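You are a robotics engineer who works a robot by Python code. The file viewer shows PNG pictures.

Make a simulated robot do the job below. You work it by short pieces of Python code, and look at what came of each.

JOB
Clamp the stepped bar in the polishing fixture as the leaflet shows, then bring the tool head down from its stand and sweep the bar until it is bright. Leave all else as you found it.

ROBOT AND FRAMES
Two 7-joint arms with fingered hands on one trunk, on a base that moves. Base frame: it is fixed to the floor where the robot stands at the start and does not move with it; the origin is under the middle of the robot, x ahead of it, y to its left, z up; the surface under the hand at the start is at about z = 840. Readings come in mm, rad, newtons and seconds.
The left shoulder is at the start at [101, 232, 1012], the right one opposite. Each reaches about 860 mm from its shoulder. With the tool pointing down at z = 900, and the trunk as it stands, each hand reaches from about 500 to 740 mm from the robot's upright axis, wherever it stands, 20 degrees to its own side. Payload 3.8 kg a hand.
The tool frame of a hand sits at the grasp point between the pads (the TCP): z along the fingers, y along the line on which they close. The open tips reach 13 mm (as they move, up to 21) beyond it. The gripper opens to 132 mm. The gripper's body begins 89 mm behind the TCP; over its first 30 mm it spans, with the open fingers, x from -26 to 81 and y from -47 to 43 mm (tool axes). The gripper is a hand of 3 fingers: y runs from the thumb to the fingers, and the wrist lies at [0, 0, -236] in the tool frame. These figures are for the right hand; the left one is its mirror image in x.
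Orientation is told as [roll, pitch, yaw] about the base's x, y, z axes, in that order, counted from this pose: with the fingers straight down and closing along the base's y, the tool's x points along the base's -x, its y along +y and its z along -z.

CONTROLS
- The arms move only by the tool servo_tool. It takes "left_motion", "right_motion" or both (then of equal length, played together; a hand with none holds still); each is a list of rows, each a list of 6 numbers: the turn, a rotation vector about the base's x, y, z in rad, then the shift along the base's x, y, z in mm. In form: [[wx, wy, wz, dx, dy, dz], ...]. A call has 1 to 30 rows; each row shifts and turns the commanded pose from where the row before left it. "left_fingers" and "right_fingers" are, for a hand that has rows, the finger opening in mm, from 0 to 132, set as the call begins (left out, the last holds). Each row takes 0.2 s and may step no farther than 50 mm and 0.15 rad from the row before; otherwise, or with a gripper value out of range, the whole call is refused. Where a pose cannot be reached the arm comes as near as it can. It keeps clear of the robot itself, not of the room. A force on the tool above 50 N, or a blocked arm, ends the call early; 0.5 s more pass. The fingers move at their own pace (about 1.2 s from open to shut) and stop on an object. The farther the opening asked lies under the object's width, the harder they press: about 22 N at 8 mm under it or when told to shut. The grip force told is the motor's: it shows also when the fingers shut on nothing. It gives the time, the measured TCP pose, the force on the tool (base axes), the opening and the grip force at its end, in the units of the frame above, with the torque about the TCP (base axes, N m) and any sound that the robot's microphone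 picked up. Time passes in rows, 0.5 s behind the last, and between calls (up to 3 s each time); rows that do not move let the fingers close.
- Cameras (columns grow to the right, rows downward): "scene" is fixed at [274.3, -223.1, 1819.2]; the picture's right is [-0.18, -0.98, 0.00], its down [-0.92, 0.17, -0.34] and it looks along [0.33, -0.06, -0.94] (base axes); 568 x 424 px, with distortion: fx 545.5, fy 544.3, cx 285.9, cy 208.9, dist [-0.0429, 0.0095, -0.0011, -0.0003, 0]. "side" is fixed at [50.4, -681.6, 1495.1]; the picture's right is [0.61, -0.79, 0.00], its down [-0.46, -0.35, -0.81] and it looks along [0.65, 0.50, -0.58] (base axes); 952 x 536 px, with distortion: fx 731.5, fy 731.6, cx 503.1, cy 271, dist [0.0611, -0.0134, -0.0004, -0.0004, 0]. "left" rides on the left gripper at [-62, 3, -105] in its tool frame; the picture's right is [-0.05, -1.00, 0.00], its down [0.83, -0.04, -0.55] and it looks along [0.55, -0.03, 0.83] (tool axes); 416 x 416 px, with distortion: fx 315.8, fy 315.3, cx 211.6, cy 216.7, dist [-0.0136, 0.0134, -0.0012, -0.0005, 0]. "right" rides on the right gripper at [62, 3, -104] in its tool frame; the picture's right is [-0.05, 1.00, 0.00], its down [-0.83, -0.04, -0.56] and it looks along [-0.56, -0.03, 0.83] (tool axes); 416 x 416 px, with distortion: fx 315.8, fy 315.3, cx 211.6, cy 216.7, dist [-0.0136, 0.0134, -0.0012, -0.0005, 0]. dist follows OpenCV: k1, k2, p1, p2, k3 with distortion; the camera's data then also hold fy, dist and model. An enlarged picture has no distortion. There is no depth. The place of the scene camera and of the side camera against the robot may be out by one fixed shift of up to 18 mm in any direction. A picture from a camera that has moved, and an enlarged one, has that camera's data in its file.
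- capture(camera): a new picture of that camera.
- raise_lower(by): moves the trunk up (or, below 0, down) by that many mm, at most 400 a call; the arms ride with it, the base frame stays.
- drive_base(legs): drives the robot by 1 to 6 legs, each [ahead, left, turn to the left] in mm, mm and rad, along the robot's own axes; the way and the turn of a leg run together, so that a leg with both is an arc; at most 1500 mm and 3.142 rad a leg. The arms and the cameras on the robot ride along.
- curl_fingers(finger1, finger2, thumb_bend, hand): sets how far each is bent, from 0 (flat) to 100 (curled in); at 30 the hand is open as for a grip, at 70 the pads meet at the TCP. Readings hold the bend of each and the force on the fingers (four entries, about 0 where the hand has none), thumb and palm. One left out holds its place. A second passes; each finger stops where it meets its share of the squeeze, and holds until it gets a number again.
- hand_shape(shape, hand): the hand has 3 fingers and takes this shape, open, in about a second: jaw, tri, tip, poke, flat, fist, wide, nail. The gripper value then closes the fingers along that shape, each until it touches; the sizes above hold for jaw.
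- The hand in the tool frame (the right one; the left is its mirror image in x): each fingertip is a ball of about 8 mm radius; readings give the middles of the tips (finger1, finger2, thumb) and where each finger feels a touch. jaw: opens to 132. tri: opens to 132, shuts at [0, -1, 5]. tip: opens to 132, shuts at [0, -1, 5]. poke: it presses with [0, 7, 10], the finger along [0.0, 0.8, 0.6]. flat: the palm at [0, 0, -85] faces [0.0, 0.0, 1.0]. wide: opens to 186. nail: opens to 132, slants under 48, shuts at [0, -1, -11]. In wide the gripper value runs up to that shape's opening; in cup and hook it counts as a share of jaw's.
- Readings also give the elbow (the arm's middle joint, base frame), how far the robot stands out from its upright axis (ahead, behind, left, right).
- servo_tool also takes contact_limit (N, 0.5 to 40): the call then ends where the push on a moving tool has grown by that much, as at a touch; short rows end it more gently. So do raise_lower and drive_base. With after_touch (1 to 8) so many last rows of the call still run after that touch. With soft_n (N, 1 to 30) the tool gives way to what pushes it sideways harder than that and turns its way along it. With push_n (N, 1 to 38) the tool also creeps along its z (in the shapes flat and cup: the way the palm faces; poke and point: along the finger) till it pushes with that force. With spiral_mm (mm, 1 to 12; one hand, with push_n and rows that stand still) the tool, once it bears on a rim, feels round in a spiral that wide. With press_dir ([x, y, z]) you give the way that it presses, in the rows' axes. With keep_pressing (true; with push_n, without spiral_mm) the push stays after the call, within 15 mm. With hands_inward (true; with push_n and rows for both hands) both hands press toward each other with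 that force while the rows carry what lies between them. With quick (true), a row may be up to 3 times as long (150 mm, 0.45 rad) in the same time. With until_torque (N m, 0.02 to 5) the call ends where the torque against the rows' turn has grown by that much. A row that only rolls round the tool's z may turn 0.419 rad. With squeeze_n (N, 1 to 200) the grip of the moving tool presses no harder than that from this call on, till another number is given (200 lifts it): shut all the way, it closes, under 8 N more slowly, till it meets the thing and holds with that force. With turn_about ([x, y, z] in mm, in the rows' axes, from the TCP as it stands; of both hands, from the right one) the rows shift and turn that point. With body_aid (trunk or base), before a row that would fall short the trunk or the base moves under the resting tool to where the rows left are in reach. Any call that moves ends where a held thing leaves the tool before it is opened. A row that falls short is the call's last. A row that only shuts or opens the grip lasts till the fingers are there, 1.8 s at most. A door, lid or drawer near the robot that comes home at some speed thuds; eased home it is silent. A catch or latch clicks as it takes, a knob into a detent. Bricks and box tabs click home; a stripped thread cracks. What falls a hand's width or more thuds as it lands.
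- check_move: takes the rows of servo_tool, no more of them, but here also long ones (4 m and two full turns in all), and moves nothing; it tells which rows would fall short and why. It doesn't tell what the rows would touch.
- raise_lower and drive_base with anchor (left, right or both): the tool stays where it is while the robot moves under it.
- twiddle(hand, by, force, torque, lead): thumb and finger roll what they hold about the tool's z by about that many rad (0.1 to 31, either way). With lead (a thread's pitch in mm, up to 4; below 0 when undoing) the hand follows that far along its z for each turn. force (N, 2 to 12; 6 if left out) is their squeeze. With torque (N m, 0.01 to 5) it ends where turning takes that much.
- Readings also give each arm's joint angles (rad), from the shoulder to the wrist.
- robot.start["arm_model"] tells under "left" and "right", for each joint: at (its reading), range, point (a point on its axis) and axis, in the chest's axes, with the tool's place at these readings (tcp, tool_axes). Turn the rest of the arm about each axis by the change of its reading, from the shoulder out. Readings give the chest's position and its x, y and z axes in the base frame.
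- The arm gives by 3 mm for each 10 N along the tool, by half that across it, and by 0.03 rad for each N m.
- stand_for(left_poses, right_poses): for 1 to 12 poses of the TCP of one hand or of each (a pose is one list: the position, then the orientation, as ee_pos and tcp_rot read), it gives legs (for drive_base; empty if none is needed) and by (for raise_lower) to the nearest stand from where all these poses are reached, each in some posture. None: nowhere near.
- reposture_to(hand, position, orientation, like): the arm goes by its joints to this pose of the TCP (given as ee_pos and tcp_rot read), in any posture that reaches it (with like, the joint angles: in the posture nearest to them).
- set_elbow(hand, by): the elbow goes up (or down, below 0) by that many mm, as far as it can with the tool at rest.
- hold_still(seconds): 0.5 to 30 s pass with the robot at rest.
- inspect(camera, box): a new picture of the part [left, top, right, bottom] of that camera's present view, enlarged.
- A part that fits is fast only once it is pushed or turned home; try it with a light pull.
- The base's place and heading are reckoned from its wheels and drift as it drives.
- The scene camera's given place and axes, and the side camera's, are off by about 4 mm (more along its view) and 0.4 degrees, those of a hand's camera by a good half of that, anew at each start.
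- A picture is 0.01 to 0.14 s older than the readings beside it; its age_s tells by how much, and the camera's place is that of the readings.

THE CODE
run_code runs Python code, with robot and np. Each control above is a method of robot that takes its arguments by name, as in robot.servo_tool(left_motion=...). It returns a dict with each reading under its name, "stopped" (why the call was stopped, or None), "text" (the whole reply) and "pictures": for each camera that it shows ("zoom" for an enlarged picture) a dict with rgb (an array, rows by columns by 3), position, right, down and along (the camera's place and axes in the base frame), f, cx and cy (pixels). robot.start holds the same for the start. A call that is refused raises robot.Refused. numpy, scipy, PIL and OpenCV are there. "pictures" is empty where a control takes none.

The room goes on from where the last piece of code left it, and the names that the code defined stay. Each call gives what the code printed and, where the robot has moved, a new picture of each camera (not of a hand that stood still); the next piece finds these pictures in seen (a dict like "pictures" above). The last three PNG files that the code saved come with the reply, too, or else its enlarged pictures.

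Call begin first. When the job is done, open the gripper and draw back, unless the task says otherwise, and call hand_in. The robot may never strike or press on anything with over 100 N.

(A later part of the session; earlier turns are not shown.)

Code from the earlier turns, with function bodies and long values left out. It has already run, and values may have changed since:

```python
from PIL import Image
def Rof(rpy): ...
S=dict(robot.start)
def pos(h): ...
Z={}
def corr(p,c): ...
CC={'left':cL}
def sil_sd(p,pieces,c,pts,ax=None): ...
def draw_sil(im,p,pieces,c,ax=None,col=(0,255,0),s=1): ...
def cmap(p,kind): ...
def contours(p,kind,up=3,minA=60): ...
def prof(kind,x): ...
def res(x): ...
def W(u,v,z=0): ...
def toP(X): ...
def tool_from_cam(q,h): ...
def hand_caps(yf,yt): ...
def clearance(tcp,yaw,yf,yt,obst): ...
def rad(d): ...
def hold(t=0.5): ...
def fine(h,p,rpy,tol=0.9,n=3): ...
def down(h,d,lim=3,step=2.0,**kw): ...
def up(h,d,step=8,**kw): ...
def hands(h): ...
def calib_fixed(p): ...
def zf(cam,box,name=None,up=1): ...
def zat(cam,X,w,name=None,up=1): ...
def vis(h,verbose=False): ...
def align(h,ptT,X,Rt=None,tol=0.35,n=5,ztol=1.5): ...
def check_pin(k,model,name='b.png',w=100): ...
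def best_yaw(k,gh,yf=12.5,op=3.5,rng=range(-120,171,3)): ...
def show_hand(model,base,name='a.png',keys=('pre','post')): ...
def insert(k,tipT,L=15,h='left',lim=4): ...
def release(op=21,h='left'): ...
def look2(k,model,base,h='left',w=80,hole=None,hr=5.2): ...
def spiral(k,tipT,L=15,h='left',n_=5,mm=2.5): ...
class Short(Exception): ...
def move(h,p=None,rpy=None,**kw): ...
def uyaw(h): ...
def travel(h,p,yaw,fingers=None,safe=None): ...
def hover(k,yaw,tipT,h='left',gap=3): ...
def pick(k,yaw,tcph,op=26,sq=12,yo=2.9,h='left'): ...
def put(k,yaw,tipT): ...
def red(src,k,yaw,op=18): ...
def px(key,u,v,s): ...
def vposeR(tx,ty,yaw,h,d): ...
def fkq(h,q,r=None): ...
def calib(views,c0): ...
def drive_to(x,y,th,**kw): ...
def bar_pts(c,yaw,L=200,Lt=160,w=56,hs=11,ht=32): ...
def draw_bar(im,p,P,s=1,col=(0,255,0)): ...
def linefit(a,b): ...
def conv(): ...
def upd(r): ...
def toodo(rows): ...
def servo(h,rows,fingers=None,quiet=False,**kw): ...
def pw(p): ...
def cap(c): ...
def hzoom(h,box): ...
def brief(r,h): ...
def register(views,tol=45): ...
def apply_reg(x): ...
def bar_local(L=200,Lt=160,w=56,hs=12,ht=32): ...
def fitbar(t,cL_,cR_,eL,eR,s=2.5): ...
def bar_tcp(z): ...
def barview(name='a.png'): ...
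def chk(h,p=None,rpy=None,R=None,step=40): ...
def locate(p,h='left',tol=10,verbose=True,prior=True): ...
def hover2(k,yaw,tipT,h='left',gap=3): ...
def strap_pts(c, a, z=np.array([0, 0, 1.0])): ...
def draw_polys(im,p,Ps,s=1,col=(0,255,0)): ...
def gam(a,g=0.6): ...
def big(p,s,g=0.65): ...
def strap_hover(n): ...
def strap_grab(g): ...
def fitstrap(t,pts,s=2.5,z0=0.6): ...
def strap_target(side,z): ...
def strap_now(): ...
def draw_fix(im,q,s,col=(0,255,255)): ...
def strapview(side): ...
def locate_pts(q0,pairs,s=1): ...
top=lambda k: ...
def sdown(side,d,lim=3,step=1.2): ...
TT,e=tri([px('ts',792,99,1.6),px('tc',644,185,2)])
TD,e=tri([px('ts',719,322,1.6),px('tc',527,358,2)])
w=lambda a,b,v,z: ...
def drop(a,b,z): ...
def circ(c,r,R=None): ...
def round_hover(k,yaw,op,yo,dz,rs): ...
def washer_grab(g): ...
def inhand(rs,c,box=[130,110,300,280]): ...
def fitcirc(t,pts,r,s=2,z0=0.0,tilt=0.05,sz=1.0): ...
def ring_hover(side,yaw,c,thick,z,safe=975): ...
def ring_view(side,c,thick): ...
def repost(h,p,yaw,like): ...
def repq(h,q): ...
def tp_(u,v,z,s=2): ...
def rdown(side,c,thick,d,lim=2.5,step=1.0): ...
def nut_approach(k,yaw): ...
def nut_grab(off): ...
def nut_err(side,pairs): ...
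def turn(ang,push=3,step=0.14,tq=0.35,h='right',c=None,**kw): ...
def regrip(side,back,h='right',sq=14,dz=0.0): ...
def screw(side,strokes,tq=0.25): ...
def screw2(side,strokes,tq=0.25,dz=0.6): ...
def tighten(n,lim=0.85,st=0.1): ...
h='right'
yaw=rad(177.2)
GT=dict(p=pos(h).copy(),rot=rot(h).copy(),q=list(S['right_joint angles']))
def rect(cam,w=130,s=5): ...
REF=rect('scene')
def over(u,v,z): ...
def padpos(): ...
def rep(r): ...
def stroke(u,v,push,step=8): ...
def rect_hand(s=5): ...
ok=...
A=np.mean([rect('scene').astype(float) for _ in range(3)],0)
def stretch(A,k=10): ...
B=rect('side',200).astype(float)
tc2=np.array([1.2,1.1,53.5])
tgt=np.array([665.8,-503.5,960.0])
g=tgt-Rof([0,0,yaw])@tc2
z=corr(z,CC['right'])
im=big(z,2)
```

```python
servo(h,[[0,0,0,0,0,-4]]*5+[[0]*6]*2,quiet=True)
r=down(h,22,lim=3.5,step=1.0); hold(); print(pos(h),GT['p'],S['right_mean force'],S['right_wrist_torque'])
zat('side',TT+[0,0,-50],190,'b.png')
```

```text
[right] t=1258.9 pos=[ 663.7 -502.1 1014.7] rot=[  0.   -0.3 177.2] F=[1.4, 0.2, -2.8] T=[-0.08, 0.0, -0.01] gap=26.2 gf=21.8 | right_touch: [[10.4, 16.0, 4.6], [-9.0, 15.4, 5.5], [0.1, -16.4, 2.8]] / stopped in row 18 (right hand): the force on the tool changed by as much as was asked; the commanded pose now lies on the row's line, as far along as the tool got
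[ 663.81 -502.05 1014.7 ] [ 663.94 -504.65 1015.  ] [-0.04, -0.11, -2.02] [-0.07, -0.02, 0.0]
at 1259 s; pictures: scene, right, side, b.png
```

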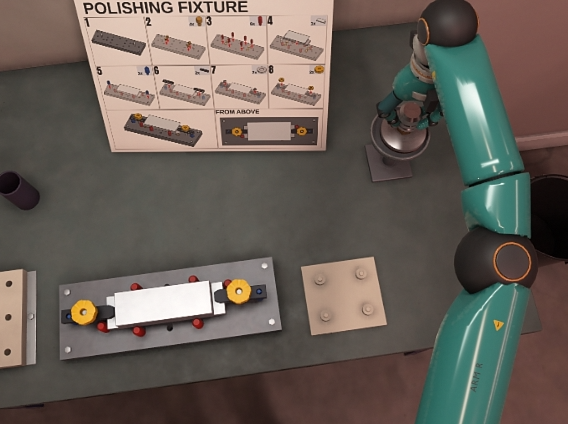

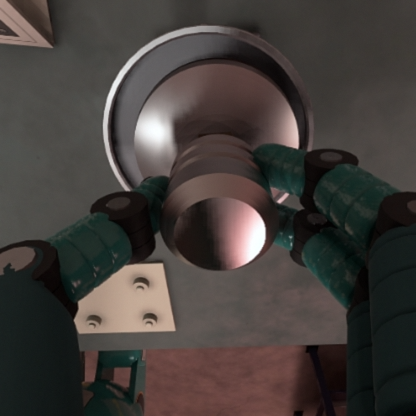

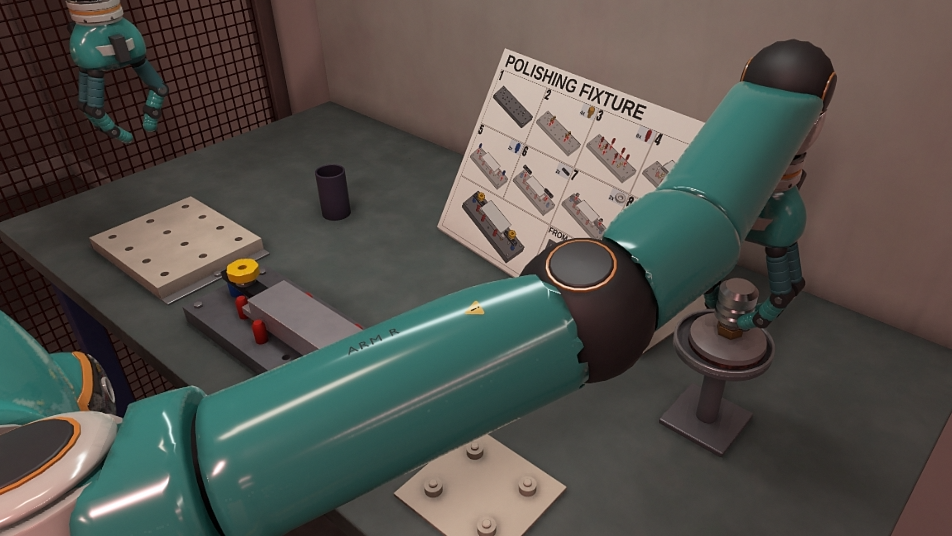

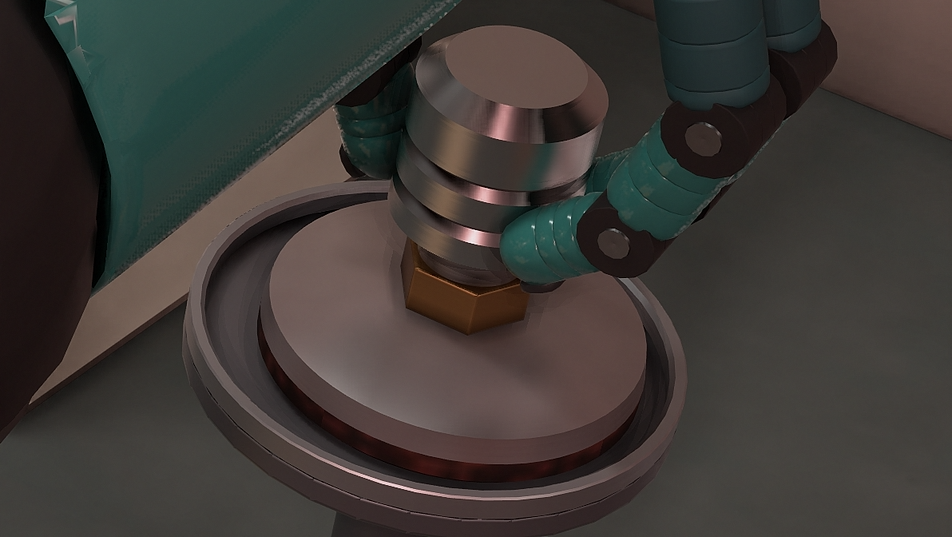

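```python
r=servo(h,[[0,0,0,0,0,-0.7]]+[[0]*6]*3)
servo(h,[[0]*6]*5,fingers=72)
servo(h,[[0,0,0,0,0,4]]*4+[[0,0,0,0,0,8]]*6+[[0]*6]*2)
move(h,[560,-450,1085],[0,0,rad(150)],step=18)
move(h,[440,-430,1090],[0,0,rad(110)],step=20); hold()
print(pos(h),S['right_joint angles'])
zat('scene',TT+[0,0,-50],120,'a.png',up=2); zat('scene',W(0,0,30),260,'b.png',up=2)
q=corr(cap('right'),CC['right'])
```

```text
[right] t=1260.3 pos=[ 663.8 -502.1 1014.7] rot=[  0.   -0.3 177.2] F=[-0.5, 0.2, -1.8] T=[-0.07, -0.03, -0.04] gap=26.2 gf=21.7 | right_mean force: [0.12, -0.53, -2.44] / right_touch: [[9.5, 15.6, 5.5], [-8.7, 15.3, 5.5], [0.1, -15.6, 2.7]]
[right] t=1262.5 pos=[ 665.2 -501.3 1013.8] rot=[ -0.1  -0.3 177.2] F=[0.1, 0.1, 0.2] T=[-0.02, 0.0, -0.05] gap=70.8 gf=0.0 | right_mean force: [-0.23, -0.17, -0.06]
[right] t=1265.1 pos=[ 663.5 -501.2 1078.7] rot=[ -0.1  -0.3 177.2] F=[0.2, 0.6, 0.6] T=[0.01, -0.01, 0.01] gap=70.8 gf=0.1 | right_mean force: [-0.19, -0.03, 0.15]
[ 439.96 -428.61 1091.5 ] [1.976, 1.663, -1.133, 1.915, -1.15, 1.843, 0.447]
at 1271 s; pictures: scene, right, side, a.png, b.png
```

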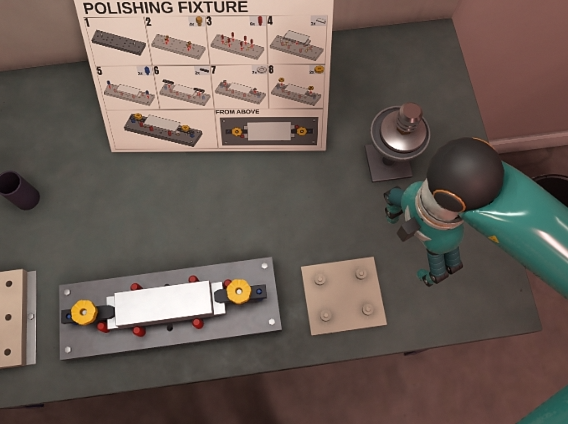

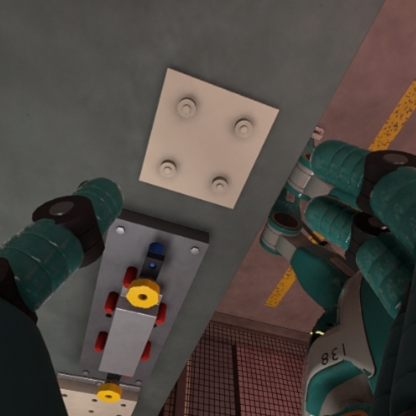

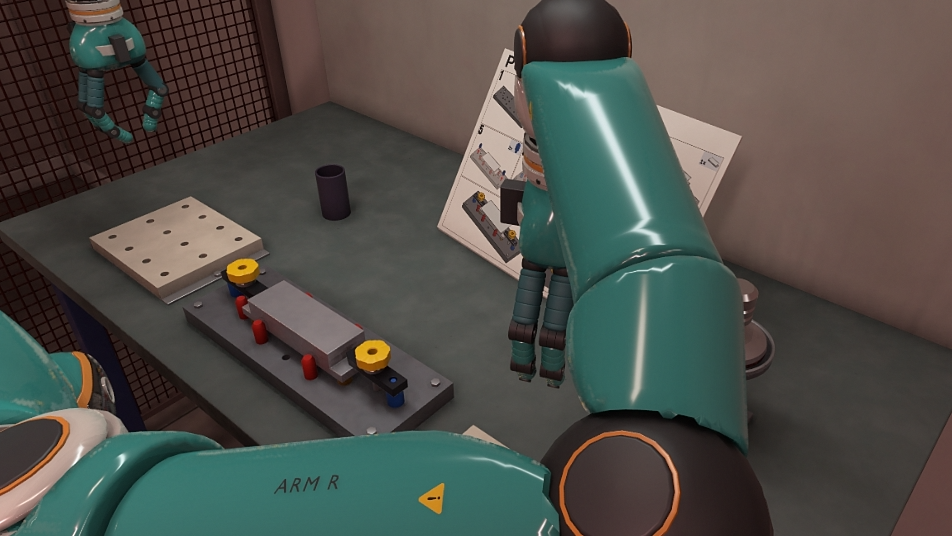

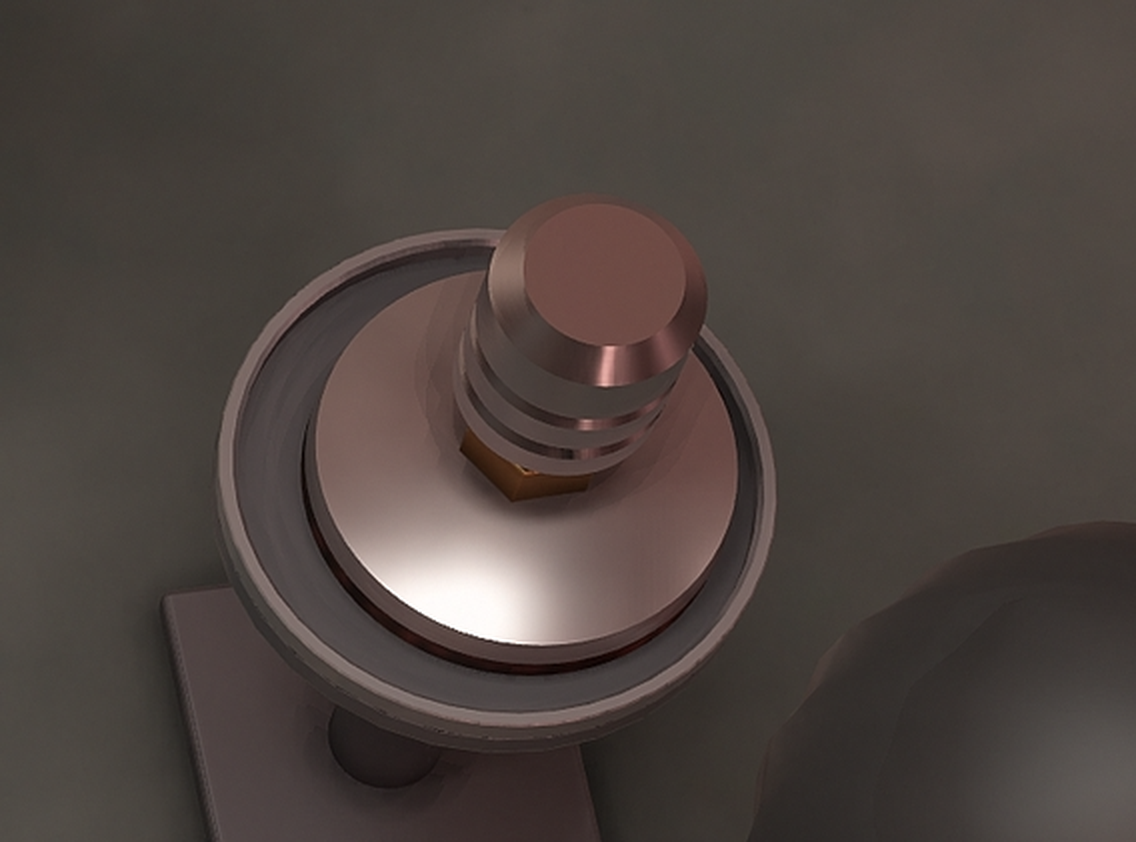

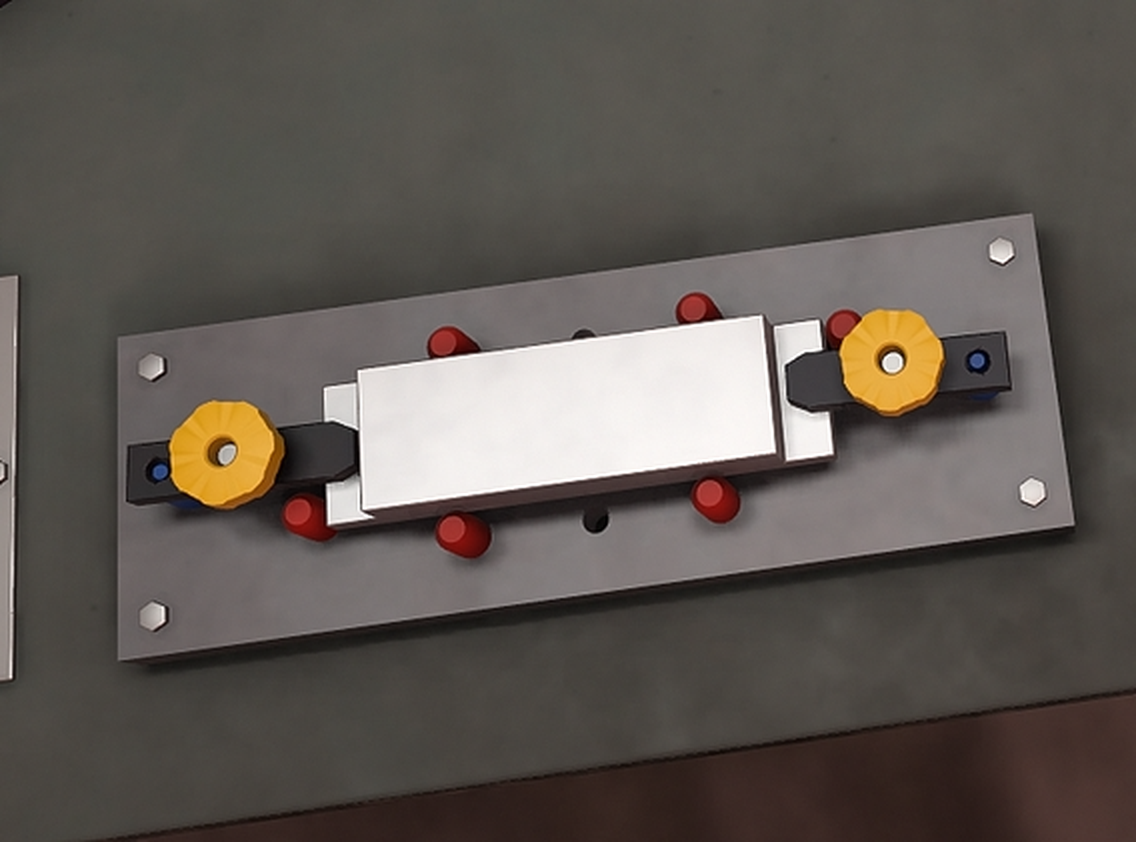

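```python
servo('left',[[0,0,0,0,0,8]]*5+[[0]*6]*2,fingers=90)
servo('right',[[0,0,0,-8,0,0]]*4+[[0]*6]*2,fingers=90)
a0=robot.start['pictures']; s1=robot.capture(camera='scene')['pictures']['scene']['rgb']; d1=robot.capture(camera='side')['pictures']['side']['rgb']
Image.fromarray(np.hstack([a0['scene']['rgb'],s1])).save('a.png')
Image.fromarray(np.vstack([a0['side']['rgb'],d1])).save('b.png')
zat('side',W(0,0,30),330,'c.png')
```

```text
[left] t=1272.0 pos=[ 498.1  329.1 1079.5] rot=[ 0.2  0.3 87.2] F=[-0.6, 0.6, 0.1] T=[0.02, -0.01, 0.02] gap=87.8 gf=0.0 | left_mean force: [0.39, 0.03, 0.6]
[right] t=1273.3 pos=[ 408.4 -429.8 1090.2] rot=[  0.3  -0.2 110.1] F=[0.2, -0.5, 0.9] T=[0.06, 0.0, 0.0] gap=86.2 gf=0.0 | right_mean force: [-0.17, -0.08, -0.1]
at 1273 s; pictures: scene, right, left, side, a.png, b.png, c.png
```

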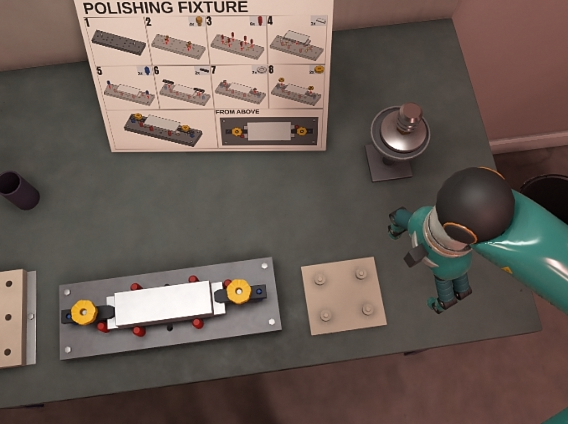

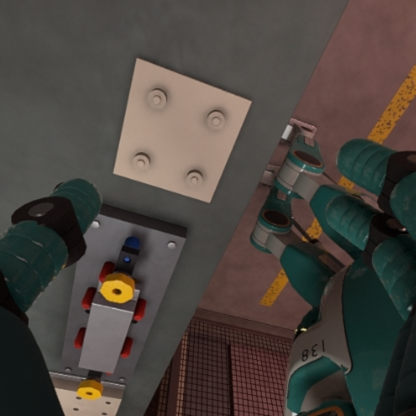

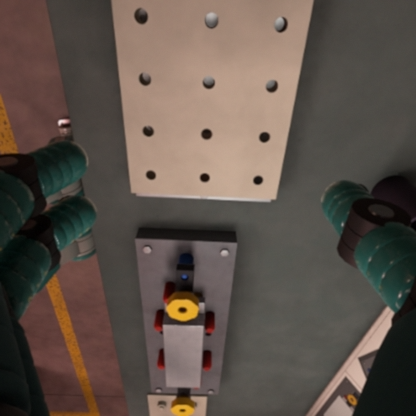

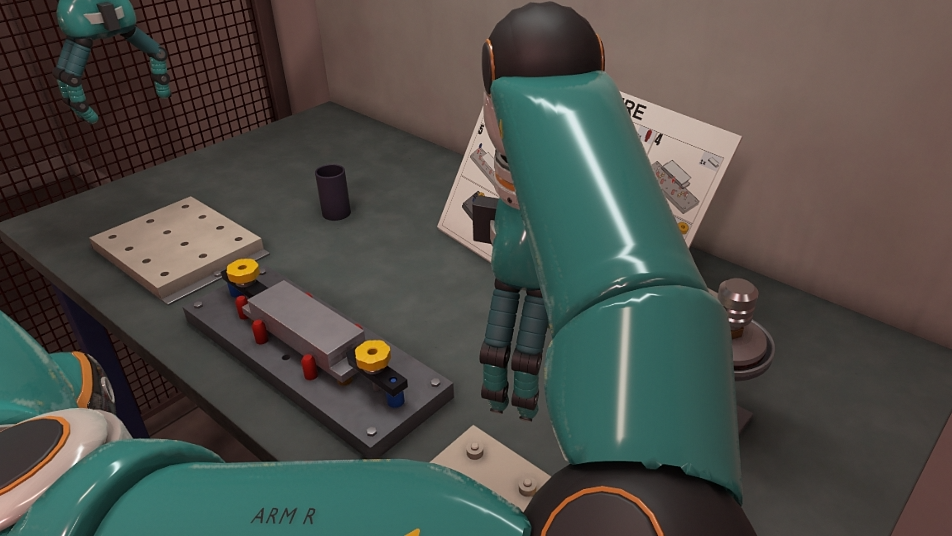

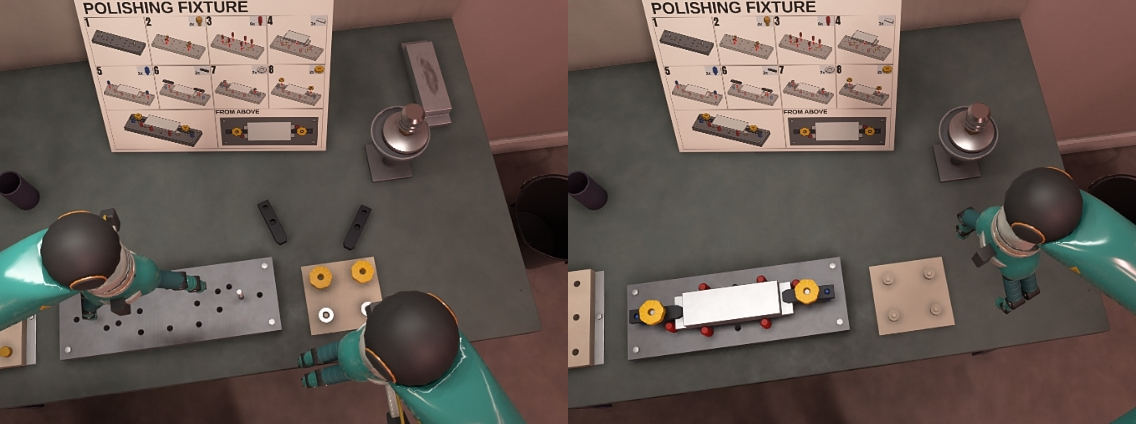

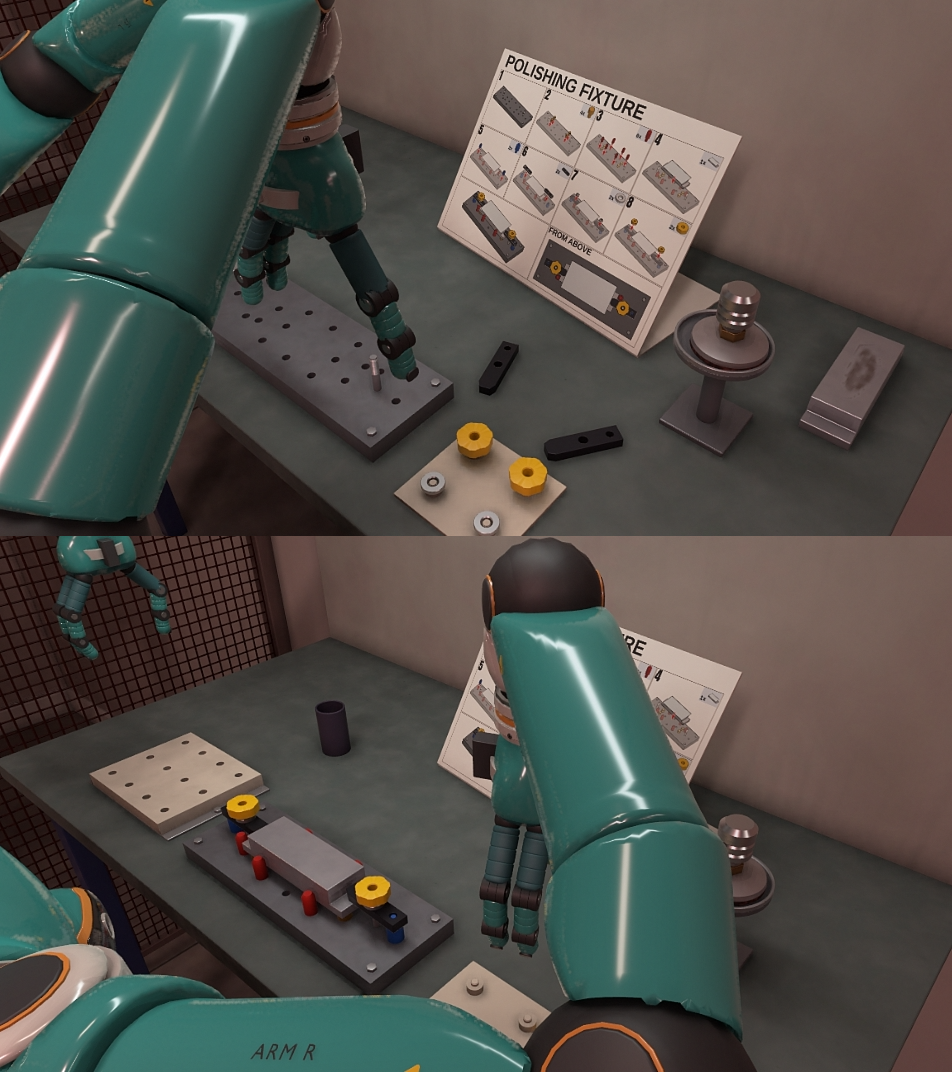

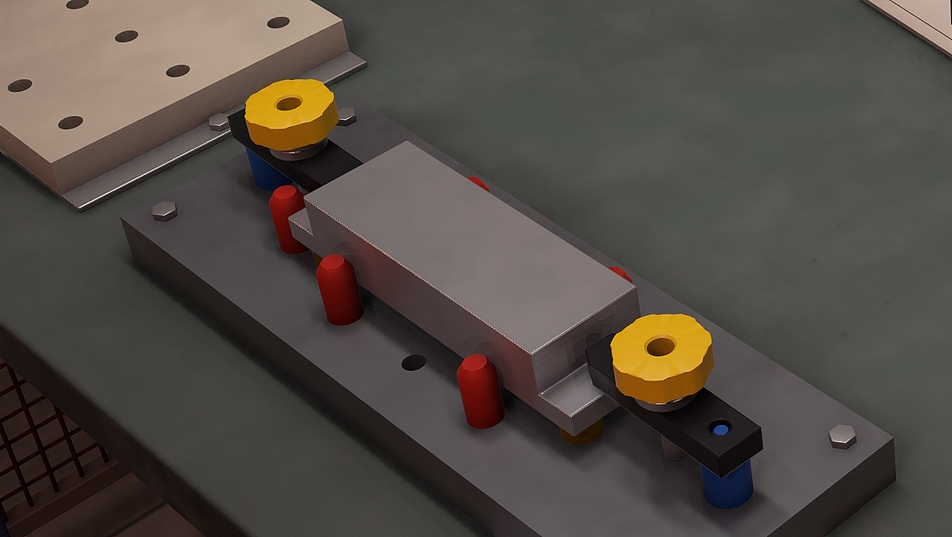

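Request:
hand_in()

```text
Handed in.
```

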